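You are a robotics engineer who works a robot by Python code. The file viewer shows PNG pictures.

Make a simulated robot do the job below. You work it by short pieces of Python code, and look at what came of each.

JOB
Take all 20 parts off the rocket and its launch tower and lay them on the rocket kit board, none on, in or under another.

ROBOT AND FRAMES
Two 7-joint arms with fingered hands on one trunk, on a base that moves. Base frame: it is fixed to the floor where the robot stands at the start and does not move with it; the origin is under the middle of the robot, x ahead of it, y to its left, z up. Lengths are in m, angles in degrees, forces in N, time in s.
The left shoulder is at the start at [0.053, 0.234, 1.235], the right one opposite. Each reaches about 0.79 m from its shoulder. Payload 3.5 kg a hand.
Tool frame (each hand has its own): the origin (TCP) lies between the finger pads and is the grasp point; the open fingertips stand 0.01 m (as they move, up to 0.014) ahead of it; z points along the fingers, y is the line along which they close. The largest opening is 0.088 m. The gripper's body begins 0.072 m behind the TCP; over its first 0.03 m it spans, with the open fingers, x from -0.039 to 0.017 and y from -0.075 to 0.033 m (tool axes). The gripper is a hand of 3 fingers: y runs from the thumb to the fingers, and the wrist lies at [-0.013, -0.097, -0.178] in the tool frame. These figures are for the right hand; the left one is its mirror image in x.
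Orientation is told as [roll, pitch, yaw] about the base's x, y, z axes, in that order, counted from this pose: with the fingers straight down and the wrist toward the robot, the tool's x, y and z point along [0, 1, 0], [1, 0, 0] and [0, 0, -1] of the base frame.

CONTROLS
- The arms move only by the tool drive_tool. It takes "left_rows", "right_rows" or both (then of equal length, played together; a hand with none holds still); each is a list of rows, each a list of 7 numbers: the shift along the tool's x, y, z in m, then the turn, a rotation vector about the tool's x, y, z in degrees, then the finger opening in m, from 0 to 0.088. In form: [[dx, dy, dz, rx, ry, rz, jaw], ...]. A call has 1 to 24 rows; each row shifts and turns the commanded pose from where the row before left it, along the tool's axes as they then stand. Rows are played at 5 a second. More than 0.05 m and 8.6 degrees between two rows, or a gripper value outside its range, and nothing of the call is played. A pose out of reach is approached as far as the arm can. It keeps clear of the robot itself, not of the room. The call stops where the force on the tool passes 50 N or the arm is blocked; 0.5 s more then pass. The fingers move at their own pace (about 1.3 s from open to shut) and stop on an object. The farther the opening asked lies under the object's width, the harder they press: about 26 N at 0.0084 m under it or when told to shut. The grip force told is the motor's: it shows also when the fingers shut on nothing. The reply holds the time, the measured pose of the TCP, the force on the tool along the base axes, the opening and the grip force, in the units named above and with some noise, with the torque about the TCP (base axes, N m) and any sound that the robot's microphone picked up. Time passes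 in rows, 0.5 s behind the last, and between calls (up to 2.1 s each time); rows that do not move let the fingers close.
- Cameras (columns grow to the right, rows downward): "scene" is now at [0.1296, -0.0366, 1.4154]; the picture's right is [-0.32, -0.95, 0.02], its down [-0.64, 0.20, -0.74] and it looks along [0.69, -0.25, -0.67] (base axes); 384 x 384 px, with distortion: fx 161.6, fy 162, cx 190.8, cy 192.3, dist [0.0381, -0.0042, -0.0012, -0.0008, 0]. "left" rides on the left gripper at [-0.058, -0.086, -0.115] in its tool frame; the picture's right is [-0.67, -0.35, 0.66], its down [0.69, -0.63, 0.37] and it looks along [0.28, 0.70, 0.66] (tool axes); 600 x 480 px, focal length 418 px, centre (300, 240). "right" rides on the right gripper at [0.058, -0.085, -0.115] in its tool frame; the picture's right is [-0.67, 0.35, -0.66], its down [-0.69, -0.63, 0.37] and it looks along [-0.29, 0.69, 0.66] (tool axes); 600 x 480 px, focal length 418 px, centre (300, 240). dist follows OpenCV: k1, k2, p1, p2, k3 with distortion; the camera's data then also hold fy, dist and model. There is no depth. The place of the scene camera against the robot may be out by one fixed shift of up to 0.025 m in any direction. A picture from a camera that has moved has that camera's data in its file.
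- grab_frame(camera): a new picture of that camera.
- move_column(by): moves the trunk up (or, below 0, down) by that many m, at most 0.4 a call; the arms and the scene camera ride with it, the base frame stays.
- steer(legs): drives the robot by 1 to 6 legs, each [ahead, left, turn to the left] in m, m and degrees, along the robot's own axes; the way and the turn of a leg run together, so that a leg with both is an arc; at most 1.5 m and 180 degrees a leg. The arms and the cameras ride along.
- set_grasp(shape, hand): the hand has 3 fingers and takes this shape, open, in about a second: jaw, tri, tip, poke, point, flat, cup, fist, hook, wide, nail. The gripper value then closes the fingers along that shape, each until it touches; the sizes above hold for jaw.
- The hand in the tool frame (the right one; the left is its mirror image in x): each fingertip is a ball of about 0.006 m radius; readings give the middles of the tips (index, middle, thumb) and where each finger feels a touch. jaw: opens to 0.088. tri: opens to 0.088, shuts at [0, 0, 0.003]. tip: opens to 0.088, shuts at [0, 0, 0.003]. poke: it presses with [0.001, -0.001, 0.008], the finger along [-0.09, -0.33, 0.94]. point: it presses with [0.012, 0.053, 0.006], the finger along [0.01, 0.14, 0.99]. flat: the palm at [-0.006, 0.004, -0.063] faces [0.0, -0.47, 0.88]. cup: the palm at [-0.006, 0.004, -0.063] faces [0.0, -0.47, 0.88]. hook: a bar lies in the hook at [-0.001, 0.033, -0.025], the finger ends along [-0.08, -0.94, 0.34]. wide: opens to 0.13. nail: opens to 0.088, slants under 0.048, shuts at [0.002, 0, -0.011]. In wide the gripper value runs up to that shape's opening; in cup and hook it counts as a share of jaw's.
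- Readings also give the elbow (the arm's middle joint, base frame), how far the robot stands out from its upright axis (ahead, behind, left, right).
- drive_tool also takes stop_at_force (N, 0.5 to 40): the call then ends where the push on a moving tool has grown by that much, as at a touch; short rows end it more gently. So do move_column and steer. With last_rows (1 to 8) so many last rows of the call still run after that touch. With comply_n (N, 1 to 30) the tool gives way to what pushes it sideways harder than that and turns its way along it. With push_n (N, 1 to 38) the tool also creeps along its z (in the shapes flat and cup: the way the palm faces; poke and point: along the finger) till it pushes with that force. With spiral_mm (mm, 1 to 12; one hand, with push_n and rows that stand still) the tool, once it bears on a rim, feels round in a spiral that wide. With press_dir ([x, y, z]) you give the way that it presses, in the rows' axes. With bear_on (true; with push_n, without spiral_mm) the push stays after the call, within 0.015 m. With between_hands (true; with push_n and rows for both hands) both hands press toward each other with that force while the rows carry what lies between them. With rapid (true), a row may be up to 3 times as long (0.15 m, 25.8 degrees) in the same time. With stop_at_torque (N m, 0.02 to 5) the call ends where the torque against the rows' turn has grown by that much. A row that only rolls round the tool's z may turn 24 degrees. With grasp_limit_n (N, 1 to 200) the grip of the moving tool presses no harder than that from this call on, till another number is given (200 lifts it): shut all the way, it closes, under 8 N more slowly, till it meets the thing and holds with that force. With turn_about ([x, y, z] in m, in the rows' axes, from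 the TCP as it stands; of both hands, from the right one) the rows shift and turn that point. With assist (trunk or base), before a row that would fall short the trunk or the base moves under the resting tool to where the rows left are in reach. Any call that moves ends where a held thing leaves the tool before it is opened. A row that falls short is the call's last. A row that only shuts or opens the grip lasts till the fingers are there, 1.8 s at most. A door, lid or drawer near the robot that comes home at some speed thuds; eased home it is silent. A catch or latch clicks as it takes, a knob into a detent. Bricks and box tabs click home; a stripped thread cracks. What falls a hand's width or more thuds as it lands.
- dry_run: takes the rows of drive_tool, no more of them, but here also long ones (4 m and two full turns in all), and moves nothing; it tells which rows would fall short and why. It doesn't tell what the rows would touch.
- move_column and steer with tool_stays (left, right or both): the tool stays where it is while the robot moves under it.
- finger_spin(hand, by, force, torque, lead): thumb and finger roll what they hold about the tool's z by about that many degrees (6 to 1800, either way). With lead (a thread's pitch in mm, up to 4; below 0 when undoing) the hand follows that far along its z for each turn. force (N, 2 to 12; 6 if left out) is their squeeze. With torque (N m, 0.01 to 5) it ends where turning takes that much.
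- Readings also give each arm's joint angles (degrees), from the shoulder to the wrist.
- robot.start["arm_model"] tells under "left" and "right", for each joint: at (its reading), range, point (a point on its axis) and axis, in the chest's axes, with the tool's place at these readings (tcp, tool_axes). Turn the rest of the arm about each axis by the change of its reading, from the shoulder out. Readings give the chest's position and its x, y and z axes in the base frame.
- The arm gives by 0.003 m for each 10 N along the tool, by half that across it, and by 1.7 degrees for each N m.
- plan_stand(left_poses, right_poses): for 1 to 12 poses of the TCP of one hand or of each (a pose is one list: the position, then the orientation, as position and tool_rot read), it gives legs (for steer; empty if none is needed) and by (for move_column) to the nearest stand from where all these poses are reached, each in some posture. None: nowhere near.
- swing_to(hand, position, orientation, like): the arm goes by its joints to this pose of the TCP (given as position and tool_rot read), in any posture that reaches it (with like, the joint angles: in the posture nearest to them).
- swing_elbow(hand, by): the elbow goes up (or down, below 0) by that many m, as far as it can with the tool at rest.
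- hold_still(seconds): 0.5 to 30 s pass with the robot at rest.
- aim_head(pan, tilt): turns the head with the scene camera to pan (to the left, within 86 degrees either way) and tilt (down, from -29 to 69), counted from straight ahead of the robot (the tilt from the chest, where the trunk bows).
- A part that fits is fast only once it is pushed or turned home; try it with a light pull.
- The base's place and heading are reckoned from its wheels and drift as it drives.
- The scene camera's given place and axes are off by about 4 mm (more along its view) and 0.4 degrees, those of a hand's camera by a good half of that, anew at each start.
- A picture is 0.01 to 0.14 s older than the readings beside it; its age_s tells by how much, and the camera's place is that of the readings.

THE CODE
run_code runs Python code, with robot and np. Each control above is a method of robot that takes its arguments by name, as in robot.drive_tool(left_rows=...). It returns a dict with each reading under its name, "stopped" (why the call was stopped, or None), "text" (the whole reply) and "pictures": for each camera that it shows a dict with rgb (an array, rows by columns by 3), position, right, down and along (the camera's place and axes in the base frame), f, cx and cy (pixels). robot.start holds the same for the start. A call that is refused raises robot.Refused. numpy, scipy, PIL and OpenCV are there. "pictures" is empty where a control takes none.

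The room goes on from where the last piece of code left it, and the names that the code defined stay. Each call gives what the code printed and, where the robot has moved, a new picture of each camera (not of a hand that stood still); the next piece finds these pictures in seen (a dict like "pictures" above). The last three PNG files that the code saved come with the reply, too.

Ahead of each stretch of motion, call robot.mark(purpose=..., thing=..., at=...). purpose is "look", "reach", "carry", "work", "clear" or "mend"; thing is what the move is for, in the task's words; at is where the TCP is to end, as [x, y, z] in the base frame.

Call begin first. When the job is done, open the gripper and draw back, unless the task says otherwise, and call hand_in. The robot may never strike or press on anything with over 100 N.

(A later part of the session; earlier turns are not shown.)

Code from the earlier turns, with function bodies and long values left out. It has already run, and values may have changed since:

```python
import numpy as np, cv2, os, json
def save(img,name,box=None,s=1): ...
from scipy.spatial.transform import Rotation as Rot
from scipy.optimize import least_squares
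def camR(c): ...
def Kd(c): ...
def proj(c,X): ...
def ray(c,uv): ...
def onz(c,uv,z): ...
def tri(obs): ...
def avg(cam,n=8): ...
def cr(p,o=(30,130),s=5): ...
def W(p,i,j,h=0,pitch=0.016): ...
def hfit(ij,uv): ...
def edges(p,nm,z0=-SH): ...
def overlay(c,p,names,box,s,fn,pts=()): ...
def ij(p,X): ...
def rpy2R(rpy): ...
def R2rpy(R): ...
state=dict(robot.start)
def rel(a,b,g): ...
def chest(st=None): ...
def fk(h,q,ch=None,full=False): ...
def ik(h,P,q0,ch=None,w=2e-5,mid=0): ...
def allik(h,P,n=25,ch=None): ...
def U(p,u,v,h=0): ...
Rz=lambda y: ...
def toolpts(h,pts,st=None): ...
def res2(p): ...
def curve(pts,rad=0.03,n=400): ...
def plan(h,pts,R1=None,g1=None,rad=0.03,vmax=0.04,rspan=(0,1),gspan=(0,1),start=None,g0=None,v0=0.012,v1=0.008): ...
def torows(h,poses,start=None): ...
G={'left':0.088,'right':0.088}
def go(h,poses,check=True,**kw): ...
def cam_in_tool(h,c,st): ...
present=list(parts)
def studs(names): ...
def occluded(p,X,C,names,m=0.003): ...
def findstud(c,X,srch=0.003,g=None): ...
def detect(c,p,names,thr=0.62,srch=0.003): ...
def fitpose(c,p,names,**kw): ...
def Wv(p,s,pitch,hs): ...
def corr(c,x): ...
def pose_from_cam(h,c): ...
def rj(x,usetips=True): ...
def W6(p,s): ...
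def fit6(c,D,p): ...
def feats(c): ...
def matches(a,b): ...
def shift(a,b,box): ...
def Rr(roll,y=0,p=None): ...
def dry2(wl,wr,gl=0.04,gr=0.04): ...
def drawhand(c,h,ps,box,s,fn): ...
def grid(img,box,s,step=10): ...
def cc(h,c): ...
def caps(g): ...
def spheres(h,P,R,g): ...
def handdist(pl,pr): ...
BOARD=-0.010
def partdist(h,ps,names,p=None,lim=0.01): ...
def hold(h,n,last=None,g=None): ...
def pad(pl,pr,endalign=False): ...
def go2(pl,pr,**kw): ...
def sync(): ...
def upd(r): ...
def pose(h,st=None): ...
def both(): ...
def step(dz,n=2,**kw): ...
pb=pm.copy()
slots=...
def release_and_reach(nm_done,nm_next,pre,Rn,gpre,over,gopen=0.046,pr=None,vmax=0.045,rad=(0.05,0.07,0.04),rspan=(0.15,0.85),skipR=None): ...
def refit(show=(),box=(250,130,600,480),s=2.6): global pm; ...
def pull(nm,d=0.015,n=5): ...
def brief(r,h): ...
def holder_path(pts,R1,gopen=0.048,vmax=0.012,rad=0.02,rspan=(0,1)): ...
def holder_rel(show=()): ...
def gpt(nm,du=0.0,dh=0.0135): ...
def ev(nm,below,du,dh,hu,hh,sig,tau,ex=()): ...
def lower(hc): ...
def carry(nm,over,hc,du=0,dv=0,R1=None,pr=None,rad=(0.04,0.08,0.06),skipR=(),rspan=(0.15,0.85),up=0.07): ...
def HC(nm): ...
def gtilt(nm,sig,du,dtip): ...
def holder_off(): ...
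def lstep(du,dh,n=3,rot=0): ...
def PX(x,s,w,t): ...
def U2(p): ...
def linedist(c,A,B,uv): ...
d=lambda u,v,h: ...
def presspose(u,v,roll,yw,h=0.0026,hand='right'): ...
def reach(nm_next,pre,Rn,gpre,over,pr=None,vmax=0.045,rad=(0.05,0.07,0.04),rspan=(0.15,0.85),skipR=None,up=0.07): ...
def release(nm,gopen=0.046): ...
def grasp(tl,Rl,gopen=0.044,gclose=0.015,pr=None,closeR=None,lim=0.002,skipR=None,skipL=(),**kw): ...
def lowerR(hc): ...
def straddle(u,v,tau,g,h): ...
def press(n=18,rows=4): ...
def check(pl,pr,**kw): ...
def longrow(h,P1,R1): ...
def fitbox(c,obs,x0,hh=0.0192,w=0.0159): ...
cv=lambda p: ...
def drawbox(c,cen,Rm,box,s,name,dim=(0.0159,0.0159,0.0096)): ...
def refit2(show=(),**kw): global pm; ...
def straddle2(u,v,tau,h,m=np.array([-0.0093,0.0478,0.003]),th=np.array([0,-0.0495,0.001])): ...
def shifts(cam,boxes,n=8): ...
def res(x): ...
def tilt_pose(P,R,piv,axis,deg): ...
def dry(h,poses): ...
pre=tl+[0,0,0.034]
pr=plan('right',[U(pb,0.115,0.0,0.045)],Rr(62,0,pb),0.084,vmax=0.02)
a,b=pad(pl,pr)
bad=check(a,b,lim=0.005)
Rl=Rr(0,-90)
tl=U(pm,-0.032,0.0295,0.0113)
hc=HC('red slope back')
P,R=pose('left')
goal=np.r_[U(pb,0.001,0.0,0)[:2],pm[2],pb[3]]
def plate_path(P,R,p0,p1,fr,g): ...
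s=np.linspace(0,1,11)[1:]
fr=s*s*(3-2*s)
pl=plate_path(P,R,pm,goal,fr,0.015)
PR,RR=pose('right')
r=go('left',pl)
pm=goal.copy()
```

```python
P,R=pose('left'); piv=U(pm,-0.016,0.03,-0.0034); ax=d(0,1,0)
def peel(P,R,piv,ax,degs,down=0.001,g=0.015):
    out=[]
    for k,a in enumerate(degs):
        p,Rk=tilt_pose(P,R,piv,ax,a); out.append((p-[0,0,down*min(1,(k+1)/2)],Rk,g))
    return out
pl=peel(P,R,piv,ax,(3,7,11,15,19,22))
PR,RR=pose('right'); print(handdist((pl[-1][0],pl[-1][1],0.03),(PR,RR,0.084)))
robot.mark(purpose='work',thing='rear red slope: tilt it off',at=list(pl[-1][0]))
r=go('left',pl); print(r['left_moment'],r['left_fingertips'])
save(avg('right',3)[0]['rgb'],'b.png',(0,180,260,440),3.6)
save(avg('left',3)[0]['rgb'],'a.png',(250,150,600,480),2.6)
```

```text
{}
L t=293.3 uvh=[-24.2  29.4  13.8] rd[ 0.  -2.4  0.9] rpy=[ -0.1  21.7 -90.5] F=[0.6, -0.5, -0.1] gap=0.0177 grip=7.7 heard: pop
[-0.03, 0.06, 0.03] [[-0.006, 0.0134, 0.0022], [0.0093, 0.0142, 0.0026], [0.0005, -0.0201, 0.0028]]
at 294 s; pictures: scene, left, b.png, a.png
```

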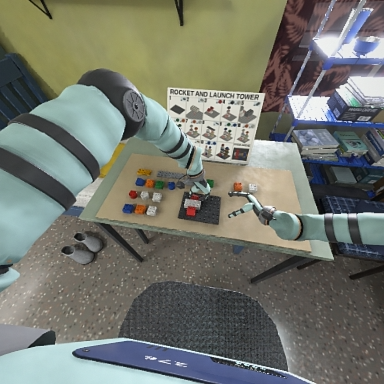

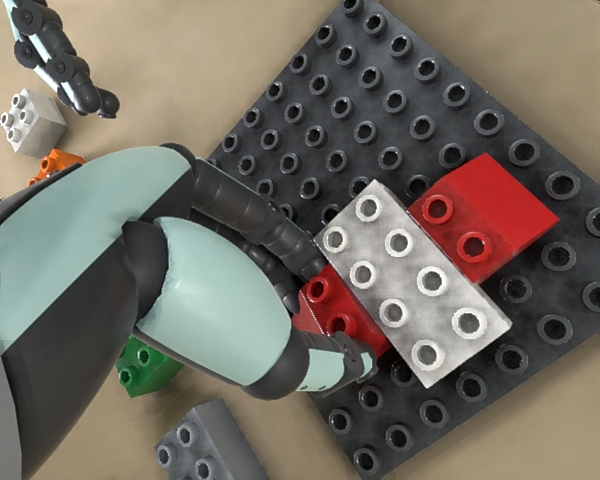

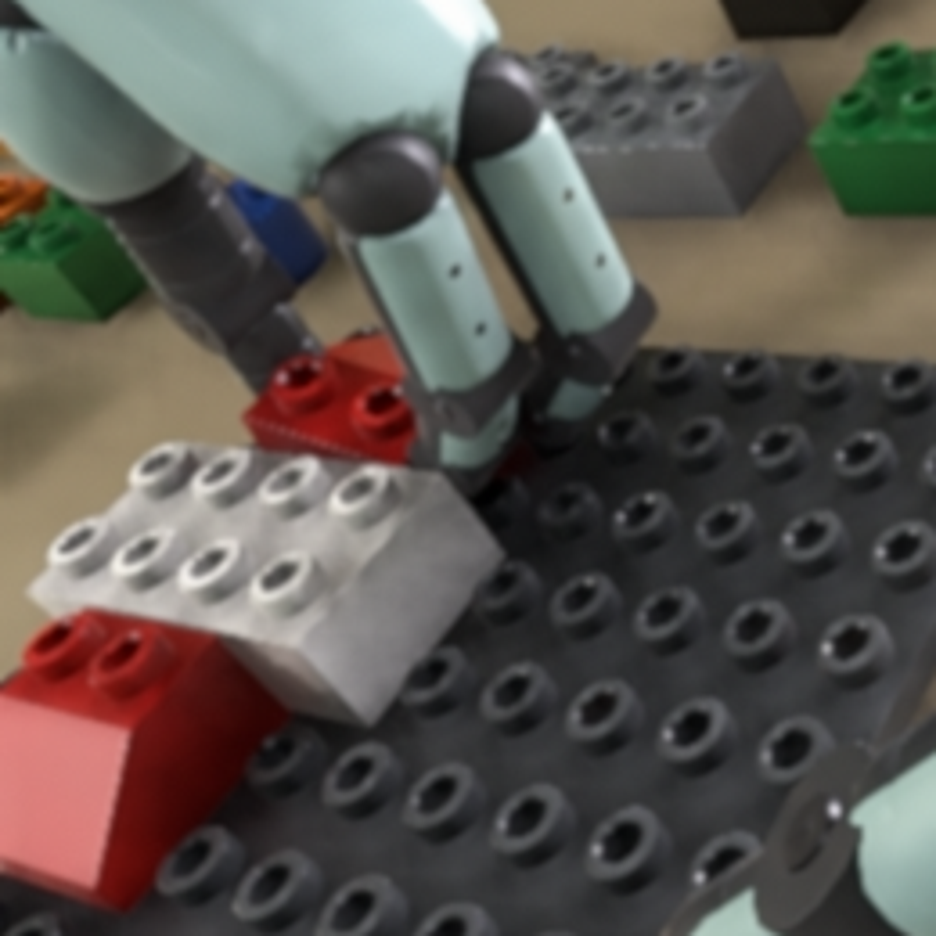

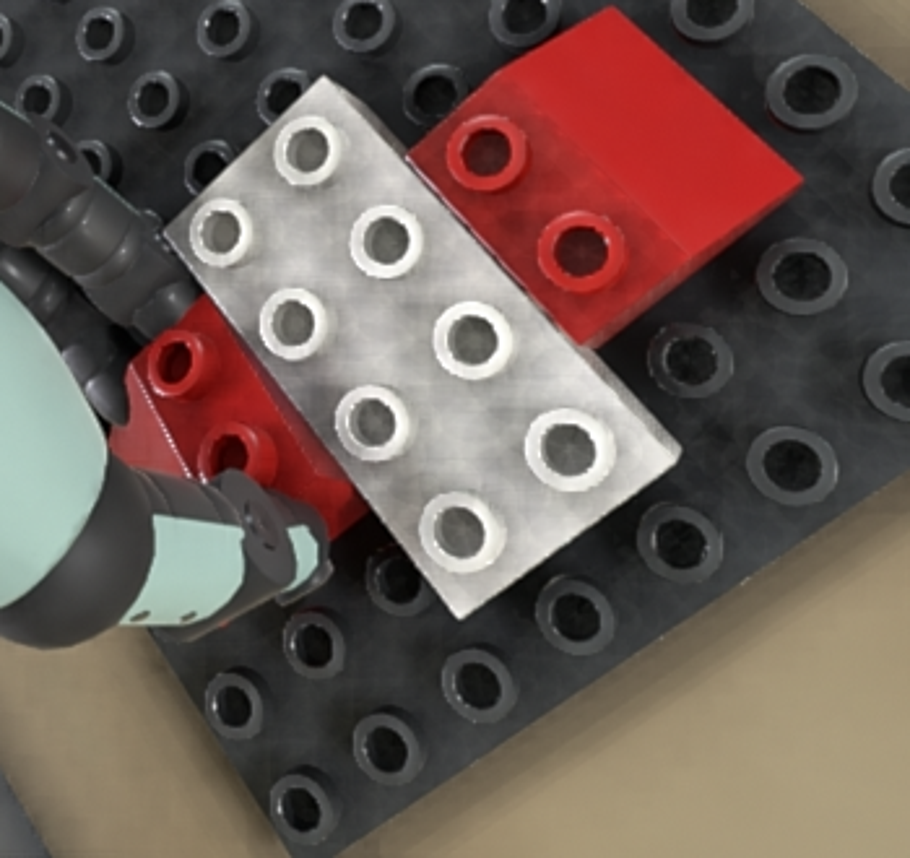

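```python
P,R=pose('left')
pl=[]
for a,z in ((2.5,0.002),(4,0.006),(4,0.011),(4,0.015)):
    p,Rk=tilt_pose(P,R,U(pm,-0.012,0.03,0.004),ax,a); pl.append((p+[0,0,z]+d(0,z*0.12,0),Rk,0.012))
robot.mark(purpose='work',thing='rear red slope: lift it off',at=list(pl[-1][0]))
r=go('left',pl); print(r['left_moment'],r['left_fingertips'])
save(avg('right',3)[0]['rgb'],'b.png',(0,180,260,440),3.6)
save(avg('left',3)[0]['rgb'],'a.png',(250,150,600,480),2.6)
```

```text
L t=295.8 uvh=[-21.6  31.9  30.3] rd[-1.5 -1.4 -0.9] rpy=[ -0.   26.  -90.6] F=[0.4, -0.5, -0.1] gap=0.015 grip=11.1 touch=[[-4.0, 12.0, 4.0], [9.0, 13.0, 6.0], [-1.0, -19.0, 3.0]]
[0.0, 0.0, 0.02] [[-0.0054, 0.0128, 0.004], [0.0102, 0.0131, 0.0036], [-0.0007, -0.0184, 0.0029]]
at 296 s; pictures: scene, left, b.png, a.png
```

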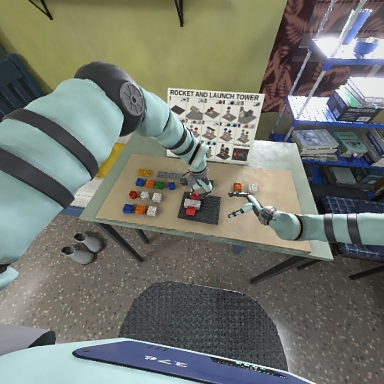

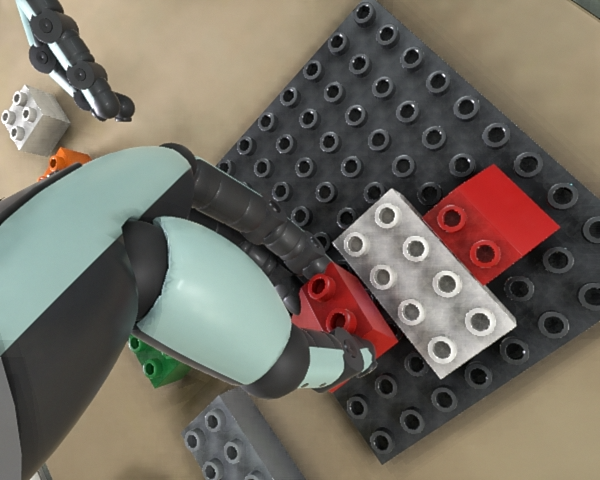

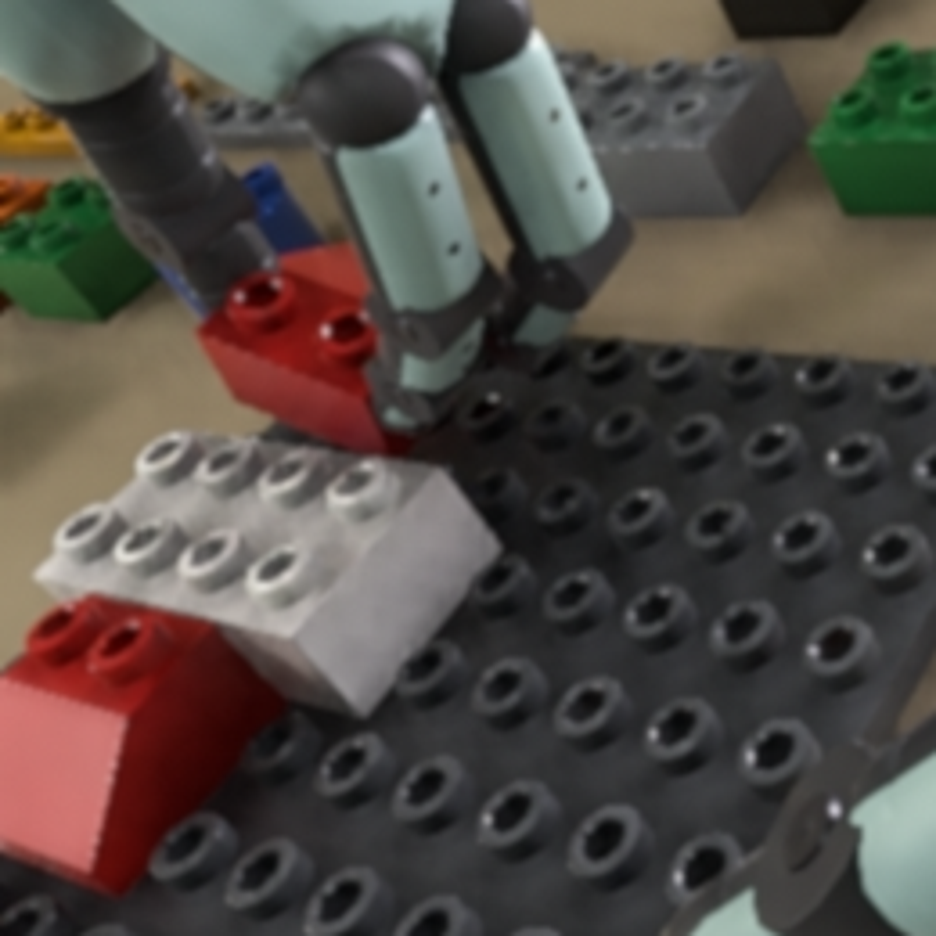

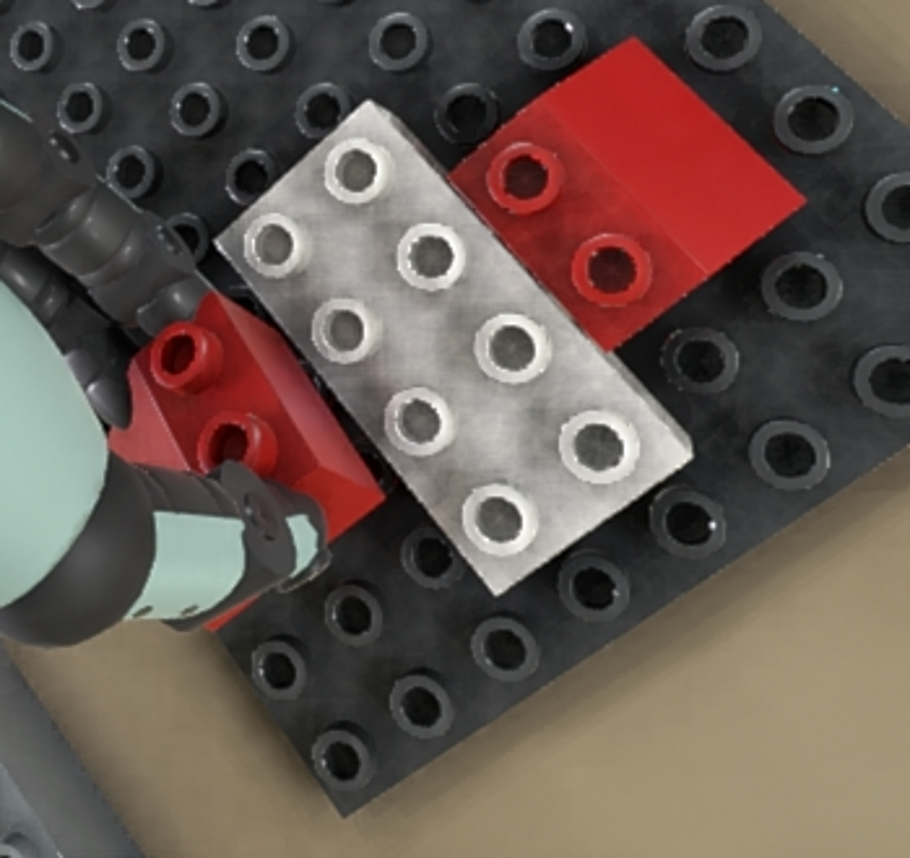

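```python
present.remove('red slope back')
c=refit()
def fitpts(c,obs,cen0,rv0):
    Rm=np.column_stack([d(1,0,0),d(0,1,0),d(0,0,1)])
    X=lambda x,s:U(pm,*x[:3])+Rm@Rot.from_rotvec(x[3:]).as_matrix()@np.array(s)
    f=least_squares(lambda x:np.r_[np.concatenate([proj(c,X(x,s))[0]-uv for s,uv in obs]),(x[:3]-cen0)/0.003*0.3],np.r_[cen0,rv0],x_scale=[1e-3]*3+[0.02]*3)
    return f.x,f.fun
cv=lambda p:np.array([250+p[0]/2.6-0.5,150+p[1]/2.6-0.5]); w=0.0159
obs=[((0.008,-0.008,0.0226),cv((185,352))),((-0.008,-0.008,0.0226),cv((237,445))),((w,-w,0.0192),cv((215,293))),((-w,-w,0.0192),cv((320,470))),((-w,-w,0),cv((385,495))),((w,-w,0),cv((268,322))),((-w,w,0),cv((205,630)))]
P,R=pose('left'); x,e=fitpts(c,obs,ij(pm,P)+[-0.007,0.002,-0.012],[0,0.3,0]); print((x[:3]*1000).round(1),np.degrees(x[3:]).round(1),e.round(1))
Rm=np.column_stack([d(1,0,0),d(0,1,0),d(0,0,1)]); Rb=Rm@Rot.from_rotvec(x[3:]).as_matrix(); Pb=U(pm,*x[:3])
print('TCP in brick frame',(Rb.T@(P-Pb)*1000).round(1),[ (Rb.T@(P+R@np.array(t)-Pb)*1000).round(1) for t in state['left_fingertips']])
```

```text
fit 52 0.05 [-2.09  1.82 -0.98] -17.87 drift [2.4 2.3 0.3]
[-29.6  34.5  16.2] [ 5.7 20.2 -0.4] [-1.2  1.  -0.7  1.2 -1.1 -2.7  2.2 -0.9 -1.1  0.9  1.4  2.3  0.5 -1.6 -0.2  0.3 -0.3]
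TCP in brick frame [ 2.9 -3.7 17.6] [array([15.3, -9.3, 12.9]), array([15.3,  6.2, 11.6]), array([-15.7,  -5. ,  16.7])]
at 296 s; pictures: none, as the robot has not moved
```

```python
slots['red slope back']=(-0.127,0.016); slots['red slope front']=(-0.127,-0.052)
Rb2=Rm@Rot.from_rotvec(x[3:]*[0.5,1,1]).as_matrix()
Rmb=np.column_stack([U(pb,1,0,0)-pb[:3],U(pb,0,1,0)-pb[:3],[0,0,1]])
R1=Rmb@Rb2.T@R; print(R2rpy(R1).round(1))
hc=BOARD+0.017
P,R=pose('left'); t=U(pb,-0.127+0.003,0.016-0.004,hc+0.008)
robot.mark(purpose='carry',thing='rear red slope',at=list(t-[0,0,0.008]))
pl=plan('left',[P+d(-0.004,0.004,0.026),t+[0,0,0.042],t],R1,rad=[0.02,0.035],vmax=0.025,rspan=(0.1,0.8))
a,b=pad(pl,[]); bad=check(a,b,lim=0.003); print(len(pl),bad,[(ij(pb,p[0])*1000).round(0).tolist() for p in pl]); assert not bad
r=go('left',pl)
r=lower(hc)
save(avg('left',3)[0]['rgb'],'a.png',(150,130,600,480),2.1)
```

```text
[  -3.6    5.9 -104.4]
8 [] [[-20.0, 34.0, 43.0], [-36.0, 33.0, 57.0], [-59.0, 27.0, 57.0], [-83.0, 22.0, 57.0], [-106.0, 16.0, 54.0], [-121.0, 13.0, 38.0], [-124.0, 12.0, 23.0], [-124.0, 12.0, 15.0]]
L t=298.4 uvh=[-128.4    5.    15.3] rd[-0.4 -1.4 -0.5] rpy=[ -3.7   5.9 -86.7] F=[-0.3, -0.9, 0.1] gap=0.0151 grip=8.8 touch=[[-4.0, 14.0, 4.0], [10.0, 13.0, 4.0], [-1.0, -20.0, 3.0]]
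L t=299.9 uvh=[-127.7    5.1    1.6] rd[-0.4 -1.1 -0.4] rpy=[ -3.6   5.8 -86.6] F=[-0.6, -2.8, 8.6] gap=0.0149 grip=8.5
at 300 s; pictures: scene, left, a.png
```

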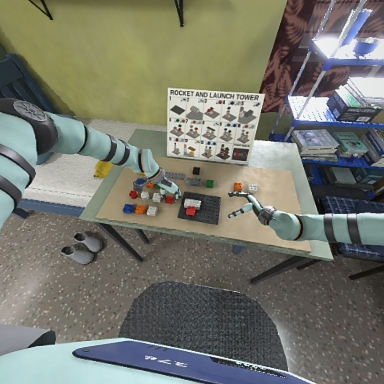

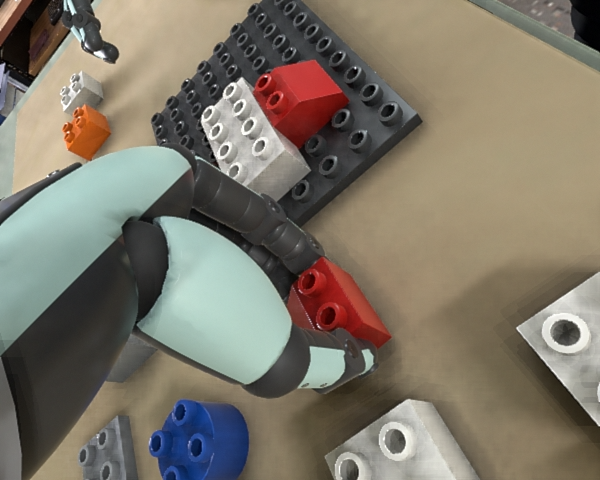

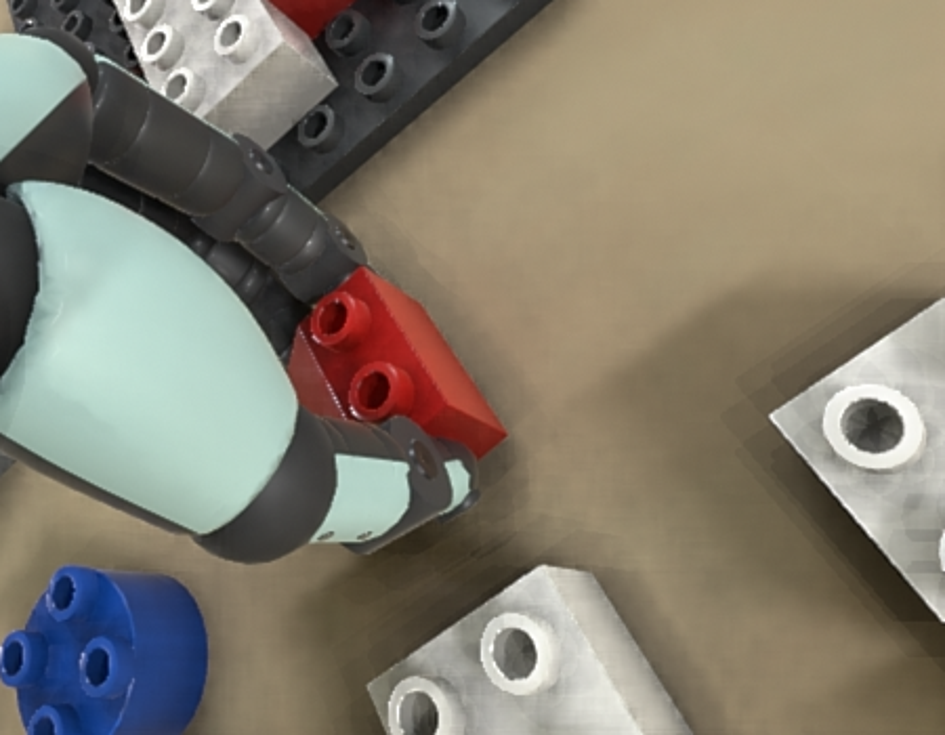

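```python
release('rear red slope',0.043)
Rl=Rr(0,-90); tl=U(pm,-0.032,-0.033,0.0108)
r=reach('front red slope',tl+[0,0,0.034],Rl,0.043,[tl+d(-0.012,0.004,0.046)],up=0.052,rad=(0.03,0.014),vmax=0.03,rspan=(0.25,0.85),skipR=())
c=refit2(show=present)
save(avg('scene',4)[0]['rgb'],'b.png',(110,150,290,250),5.5)
```

```text
7 []
L t=304.2 uvh=[-33.4 -32.5  41.2] rd[ 0.8 -2.4 -0.1] rpy=[ -0.    0.1 -90.1] F=[1.0, 0.3, 0.0] gap=0.0428 grip=0.1
[(26, np.float64(0.13), [-1.0, -0.0, 1.0]), (21, np.float64(0.13), [-17.0, -0.0, 1.0]), (20, np.float64(0.17), [15.0, -0.0, 1.0]), (2, np.float64(0.0), [-1.0, 12.0, -4.0]), (2, np.float64(0.0), [74.0, 20.0, -52.0]), (2, np.float64(0.0), [58.0, 22.0, -52.0])]
drift [1.1 1.8 1.2] -2.0
at 304 s; pictures: scene, left, a.png, b.png
```

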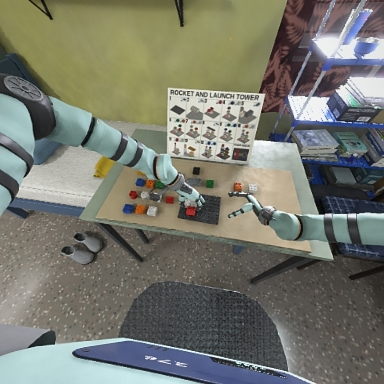

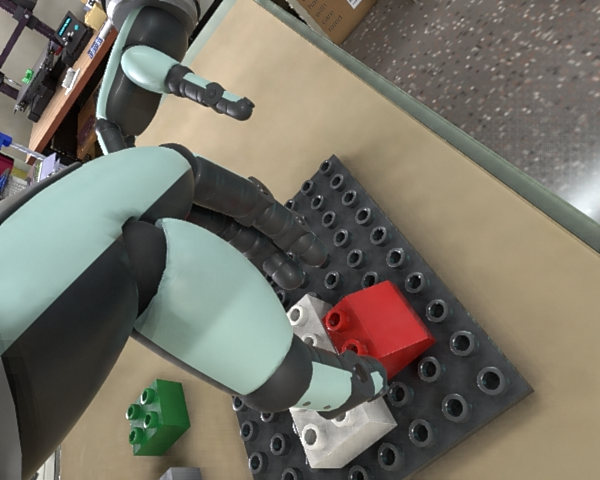

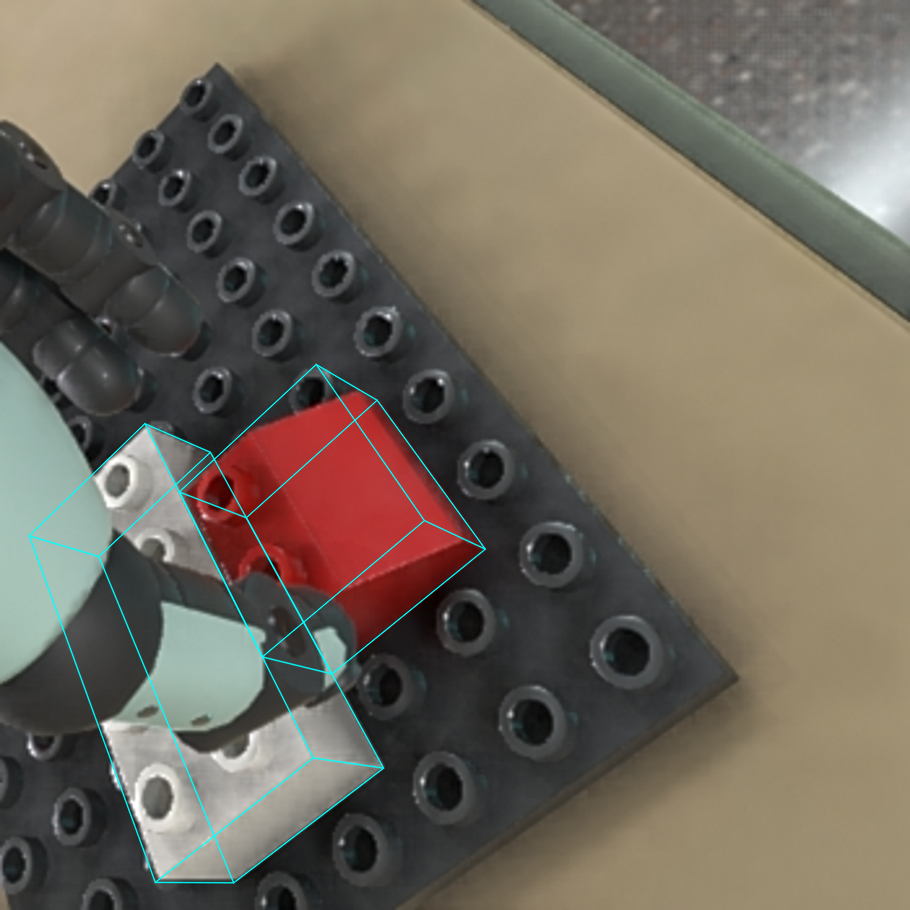

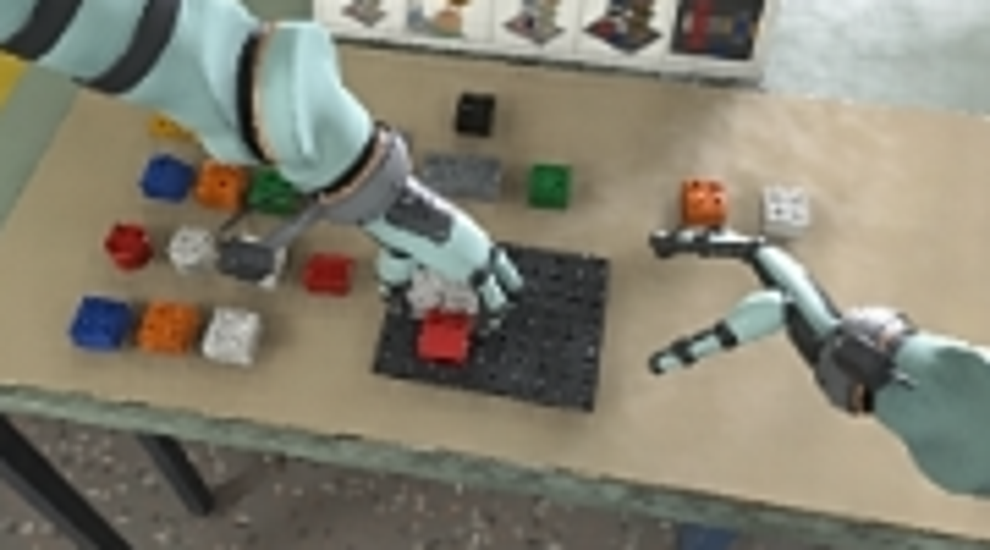

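```python
Rl=Rr(0,-90); tl=U(pm,-0.032,-0.033,0.0108)
robot.mark(purpose='reach',thing='front red slope',at=list(tl))
r=grasp(tl,Rl,0.043,0.015,skipL=['red slope front'],lim=0.0005); print(r['left_moment'],r['left_fingertips'])
c=refit(show=present)
print((ij(pm,pose('left')[0])*1000).round(1))
save(avg('right',3)[0]['rgb'],'b.png',(0,220,260,480),3.6)
```

```text
[]
L t=305.2 uvh=[-32.9 -32.5   9.7] rd[-0.6 -2.2 -0.3] rpy=[ -0.1   0.1 -90. ] F=[0.5, 0.0, -0.5] gap=0.0428 grip=0.1
L t=306.5 uvh=[-32.4 -32.5  10.3] rd[-0.1 -2.  -0.8] rpy=[ -0.1   0.1 -90. ] F=[0.12, -0.24, 0.19] gap=0.0227 grip=26.0 touch=[[-7.0, 16.0, 3.0], [8.0, 16.0, 3.0], [0.0, -16.0, 2.0]]
R t=306.5 uvh=[115.8   2.   43.3] rd[-3.1 -0.  -1.5] rpy=[61.8  0.   2. ] F=[0.25, 0.19, -0.15] gap=0.0836 grip=0.1
[-0.02, 0.01, 0.02] [[-0.0067, 0.0167, 0.0026], [0.008, 0.0185, 0.002], [-0.0002, -0.0169, 0.0022]]
fit 26 0.13 [ 0.59 -0.17 -0.91] -19.45 drift [1.7 1.7 0.3]
[-32.1 -33.1  11.2]
at 307 s; pictures: scene, left, a.png, b.png
```

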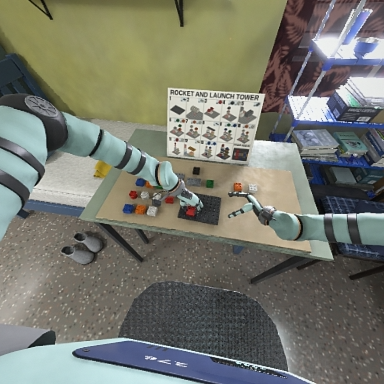

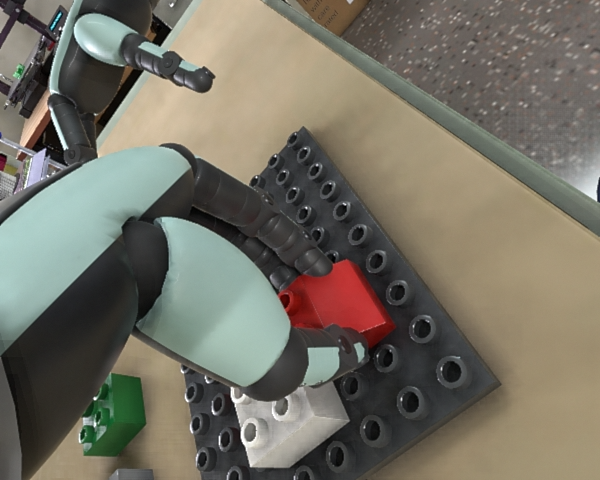

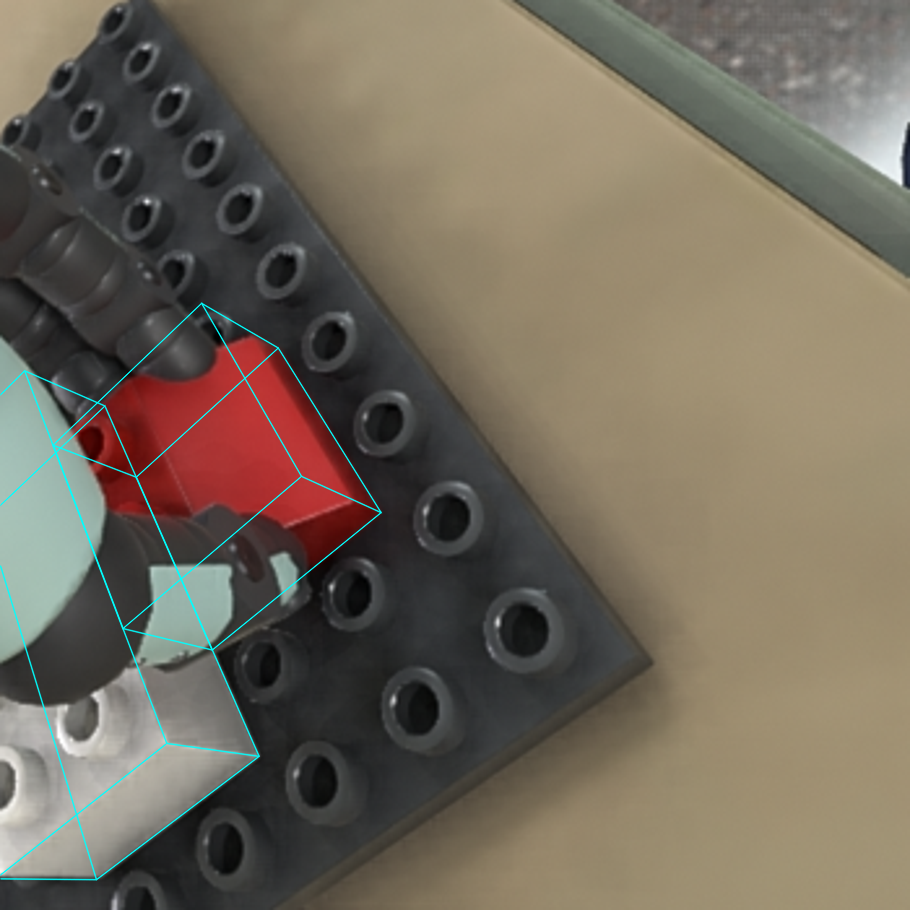

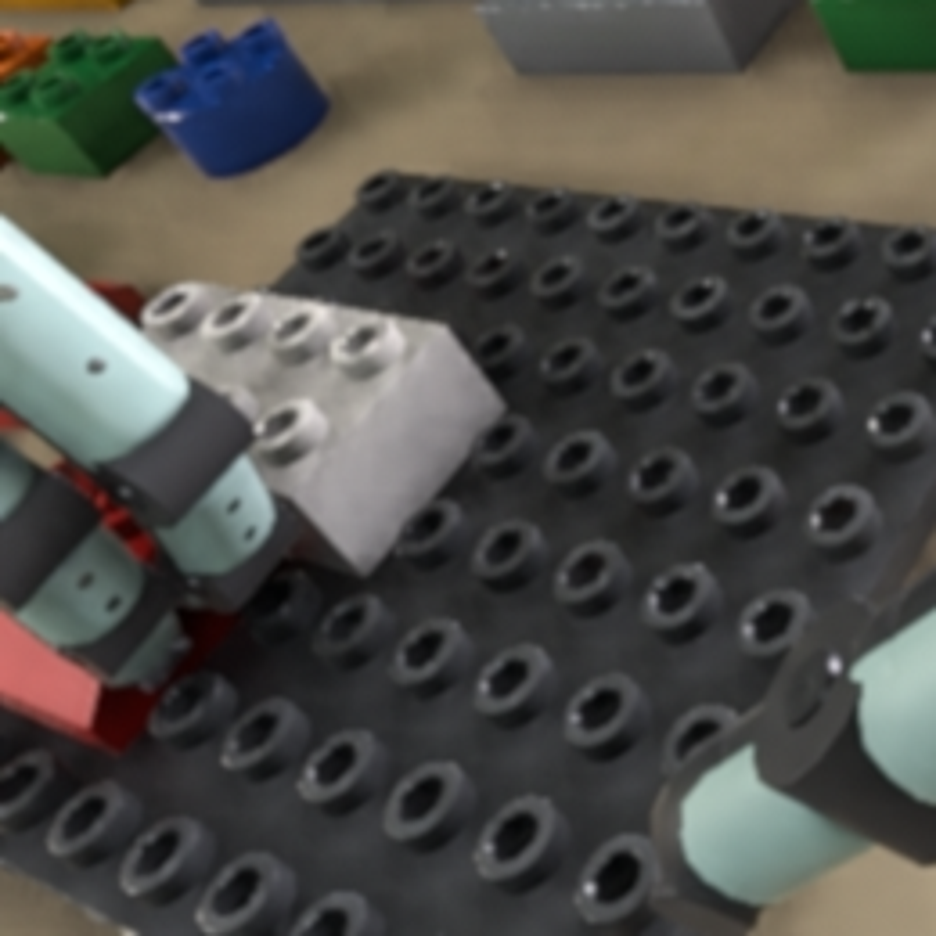

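```python
P,R=pose('left'); piv=U(pm,-0.016,-0.033,-0.0034); ax=d(0,1,0)
pl=peel(P,R,piv,ax,(3,7,11,15,19,22),down=0.0005,g=0.012)
P2,R2,_=pl[-1]
for a,z in ((2.5,0.002),(4,0.006),(4,0.011),(4,0.015)):
    p,Rk=tilt_pose(P2,R2,U(pm,-0.012,-0.033,0.004),ax,a); pl.append((p+[0,0,z]+d(0,-z*0.12,0),Rk,0.012))
PR,RR=pose('right'); print([handdist((p[0],p[1],0.03),(PR,RR,0.084)) for p in pl[-3:]])
robot.mark(purpose='work',thing='front red slope: tilt it off',at=list(pl[-1][0]))
r=go('left',pl); print(r['left_moment'],r['left_fingertips'])
save(avg('right',3)[0]['rgb'],'b.png',(0,220,260,480),3.6)
save(avg('left',3)[0]['rgb'],'a.png',(250,150,600,480),2.6)
```

```text
[{}, {}, {}]
L t=309.7 uvh=[-23.4 -34.8  31.6] rd[-1.  -1.5 -1.3] rpy=[  0.8  26.1 -88.2] F=[-0.3, -0.6, -0.4] gap=0.0169 grip=15.1 touch=[[-4.0, 15.0, 4.0], [9.0, 14.0, 4.0], [-2.0, -18.0, 3.0]] heard: pop
[0.03, -0.01, 0.01] [[-0.0044, 0.0147, 0.0036], [0.0093, 0.0152, 0.0031], [-0.0018, -0.0166, 0.0035]]
at 310 s; pictures: scene, left, b.png, a.png
```

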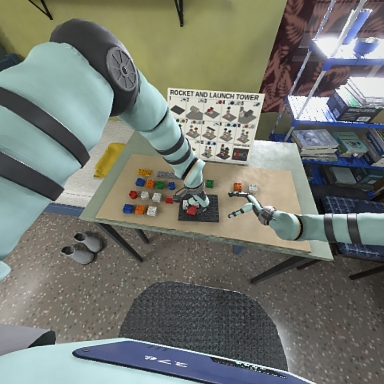

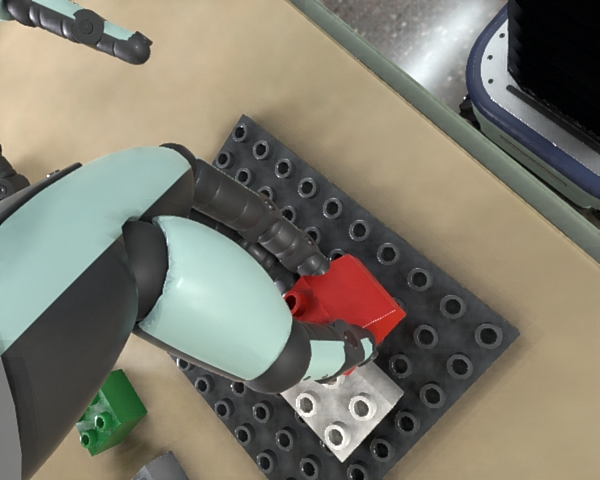

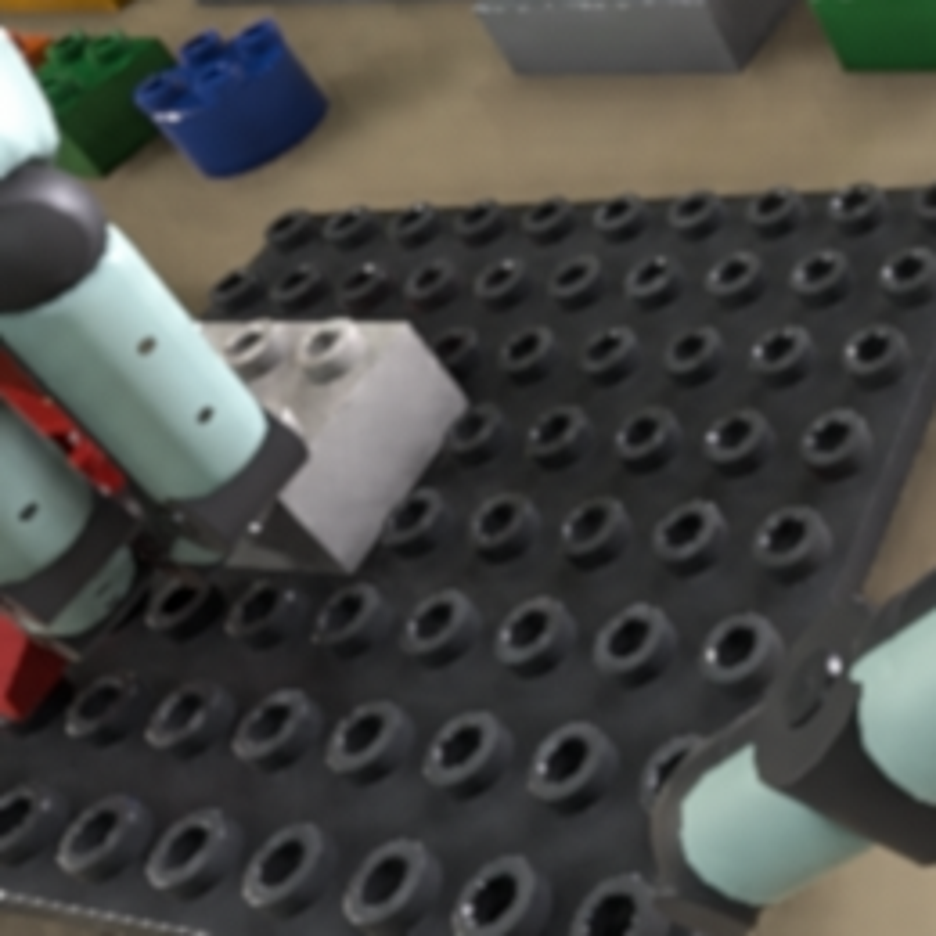

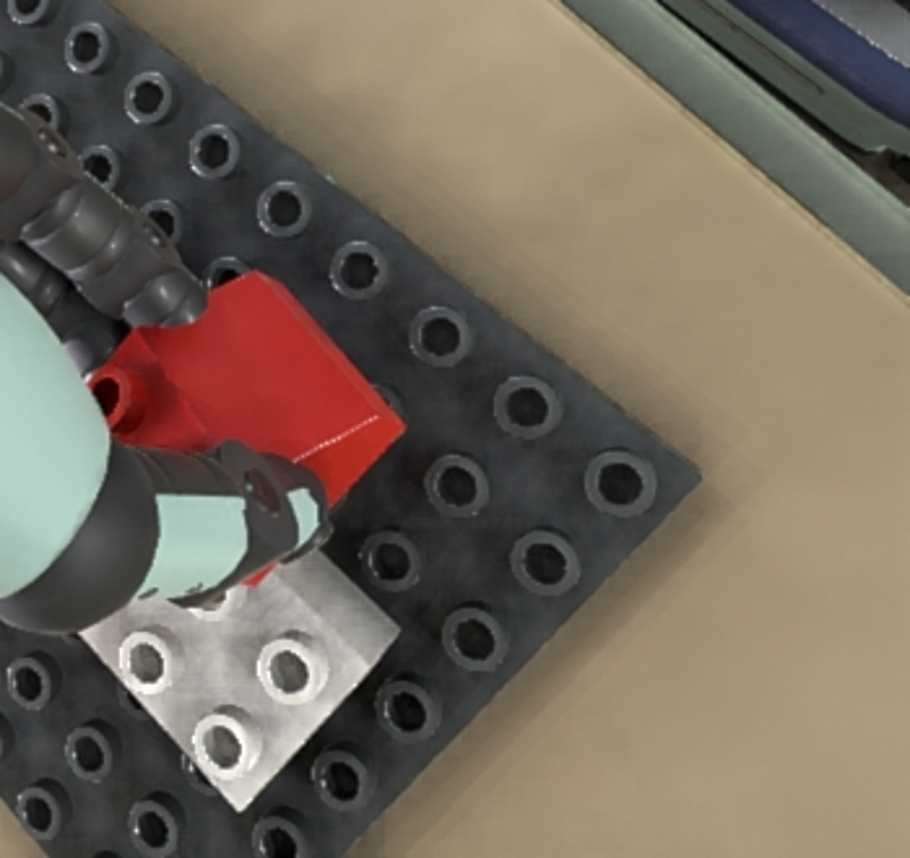

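```python
present.remove('red slope front')
pm=np.r_[U(pm,-0.003,0,0),pm[3]+np.radians(8)]
c=refit2(show=present)
obs=[((w,-w,0.0048),cv((258,270))),((w,-w,0),cv((283,282))),((-w,-w,0.0048),cv((378,417))),((-w,-w,0),cv((405,427))),((w,0,0.0192),cv((138,330))),((0.008,0.008,0.0226),cv((105,395))),((-w,w,0),cv((255,587)))]
P,R=pose('left'); x,e=fitpts(c,obs,ij(pm,P)+[-0.007,0.002,-0.014],[0,0.35,-0.1]); print((x[:3]*1000).round(1),np.degrees(x[3:]).round(1),e.round(1))
Rm=np.column_stack([d(1,0,0),d(0,1,0),d(0,0,1)]); Rb=Rm@Rot.from_rotvec(x[3:]).as_matrix(); Pb=U(pm,*x[:3])
print('TCP in brick frame',(Rb.T@(P-Pb)*1000).round(1),[ (Rb.T@(P+R@np.array(t)-Pb)*1000).round(1) for t in state['left_fingertips']])
print(R2rpy(Rmb@Rb.T@R).round(1))
```

```text
[(28, np.float64(0.11), [-1.0, 0.0, 0.0]), (29, np.float64(0.16), [-1.0, 0.0, 0.0]), (25, np.float64(0.07), [-17.0, -0.0, 0.0]), (22, np.float64(0.17), [15.0, 1.0, 0.0]), (22, np.float64(0.17), [15.0, 1.0, 0.0]), (2, np.float64(0.0), [14.0, -12.0, 0.0])]
drift [-2.6  1.8  0.6] 6.3
[-31.7 -32.1  16.9] [-1.5 26.6 -2.3] [ 1.8  1.  -0.2 -0.2  1.   0.3 -1.4 -0.8 -1.7 -1.2  0.4  1.1  0.1 -0.2  0.  -0.3 -0. ]
TCP in brick frame [-0.3  1.  16. ] [array([14.1, -4.2, 12.1]), array([15.7,  9.3, 13.8]), array([-16.9,   0.9,  12.3])]
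[   5.2   -0.2 -110.6]
at 310 s; pictures: a.png
```

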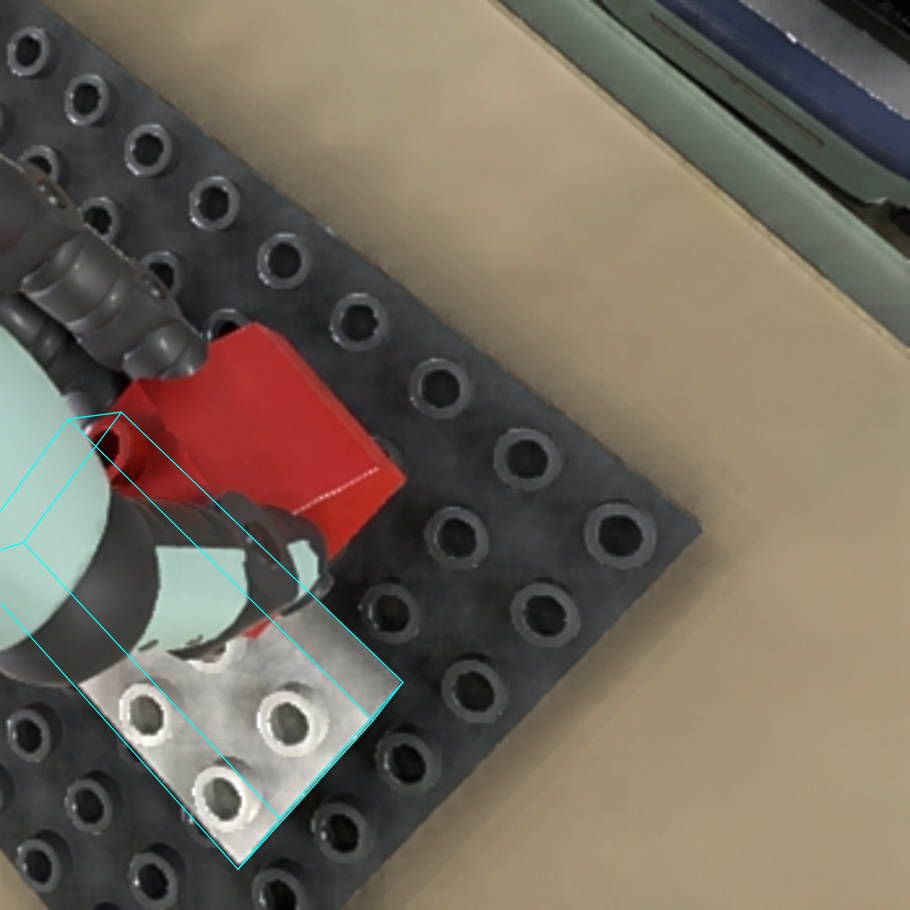

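```python
R1=rpy2R([2.5,0,np.degrees(pb[3])-92]); hc=BOARD+0.0155
P,R=pose('left'); t=U(pb,-0.126,-0.051,hc+0.006)
robot.mark(purpose='carry',thing='front red slope',at=list(t-[0,0,0.006]))
pl=plan('left',[P+d(-0.006,-0.005,0.024),t+[0,0,0.04],t],R1,rad=[0.02,0.035],vmax=0.025,rspan=(0.1,0.8))
a,b=pad(pl,[]); bad=check(a,b,lim=0.003); print(len(pl),bad,[(ij(pb,p[0])*1000).round(0).tolist() for p in pl]); assert not bad
r=go('left',pl)
def setdown(hc):
    P,R=pose('left'); rem=ij(pb,P)[2]-hc+0.0005; n=max(1,int(np.ceil(rem/0.0025)))
    r=upd(robot.drive_tool(left_rows=[list(R.T@np.array([0,0,-rem/n]))+[0,0,0,G['left']]]*n,stop_at_force=2.5)); brief(r,'left'); return r
r=setdown(hc)
save(avg('left',3)[0]['rgb'],'a.png',(150,130,600,480),2.1)
```

```text
8 [] [[-27.0, -34.0, 43.0], [-42.0, -39.0, 55.0], [-65.0, -42.0, 54.0], [-88.0, -46.0, 53.0], [-110.0, -49.0, 49.0], [-123.0, -51.0, 33.0], [-126.0, -51.0, 19.0], [-126.0, -51.0, 11.0]]
L t=312.4 uvh=[-129.7  -38.9   10.1] rd[ 0.7 -0.5 -0.3] rpy=[  2.4   0.2 -98.6] F=[-0.2, -0.7, -0.2] gap=0.0172 grip=15.5 touch=[[-3.0, 16.0, 4.0], [9.0, 14.0, 4.0], [-3.0, -15.0, 3.0]]
L t=313.3 uvh=[-129.9  -40.2    4.9] rd[-0.4  0.1 -0.2] rpy=[  2.4   0.2 -98.5] F=[0.7, 0.6, 0.0] gap=0.0172 grip=15.9 touch=[[-4.0, 16.0, 4.0], [9.0, 13.0, 3.0], [-3.0, -16.0, 3.0]]
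at 313 s; pictures: scene, left, a.png
```

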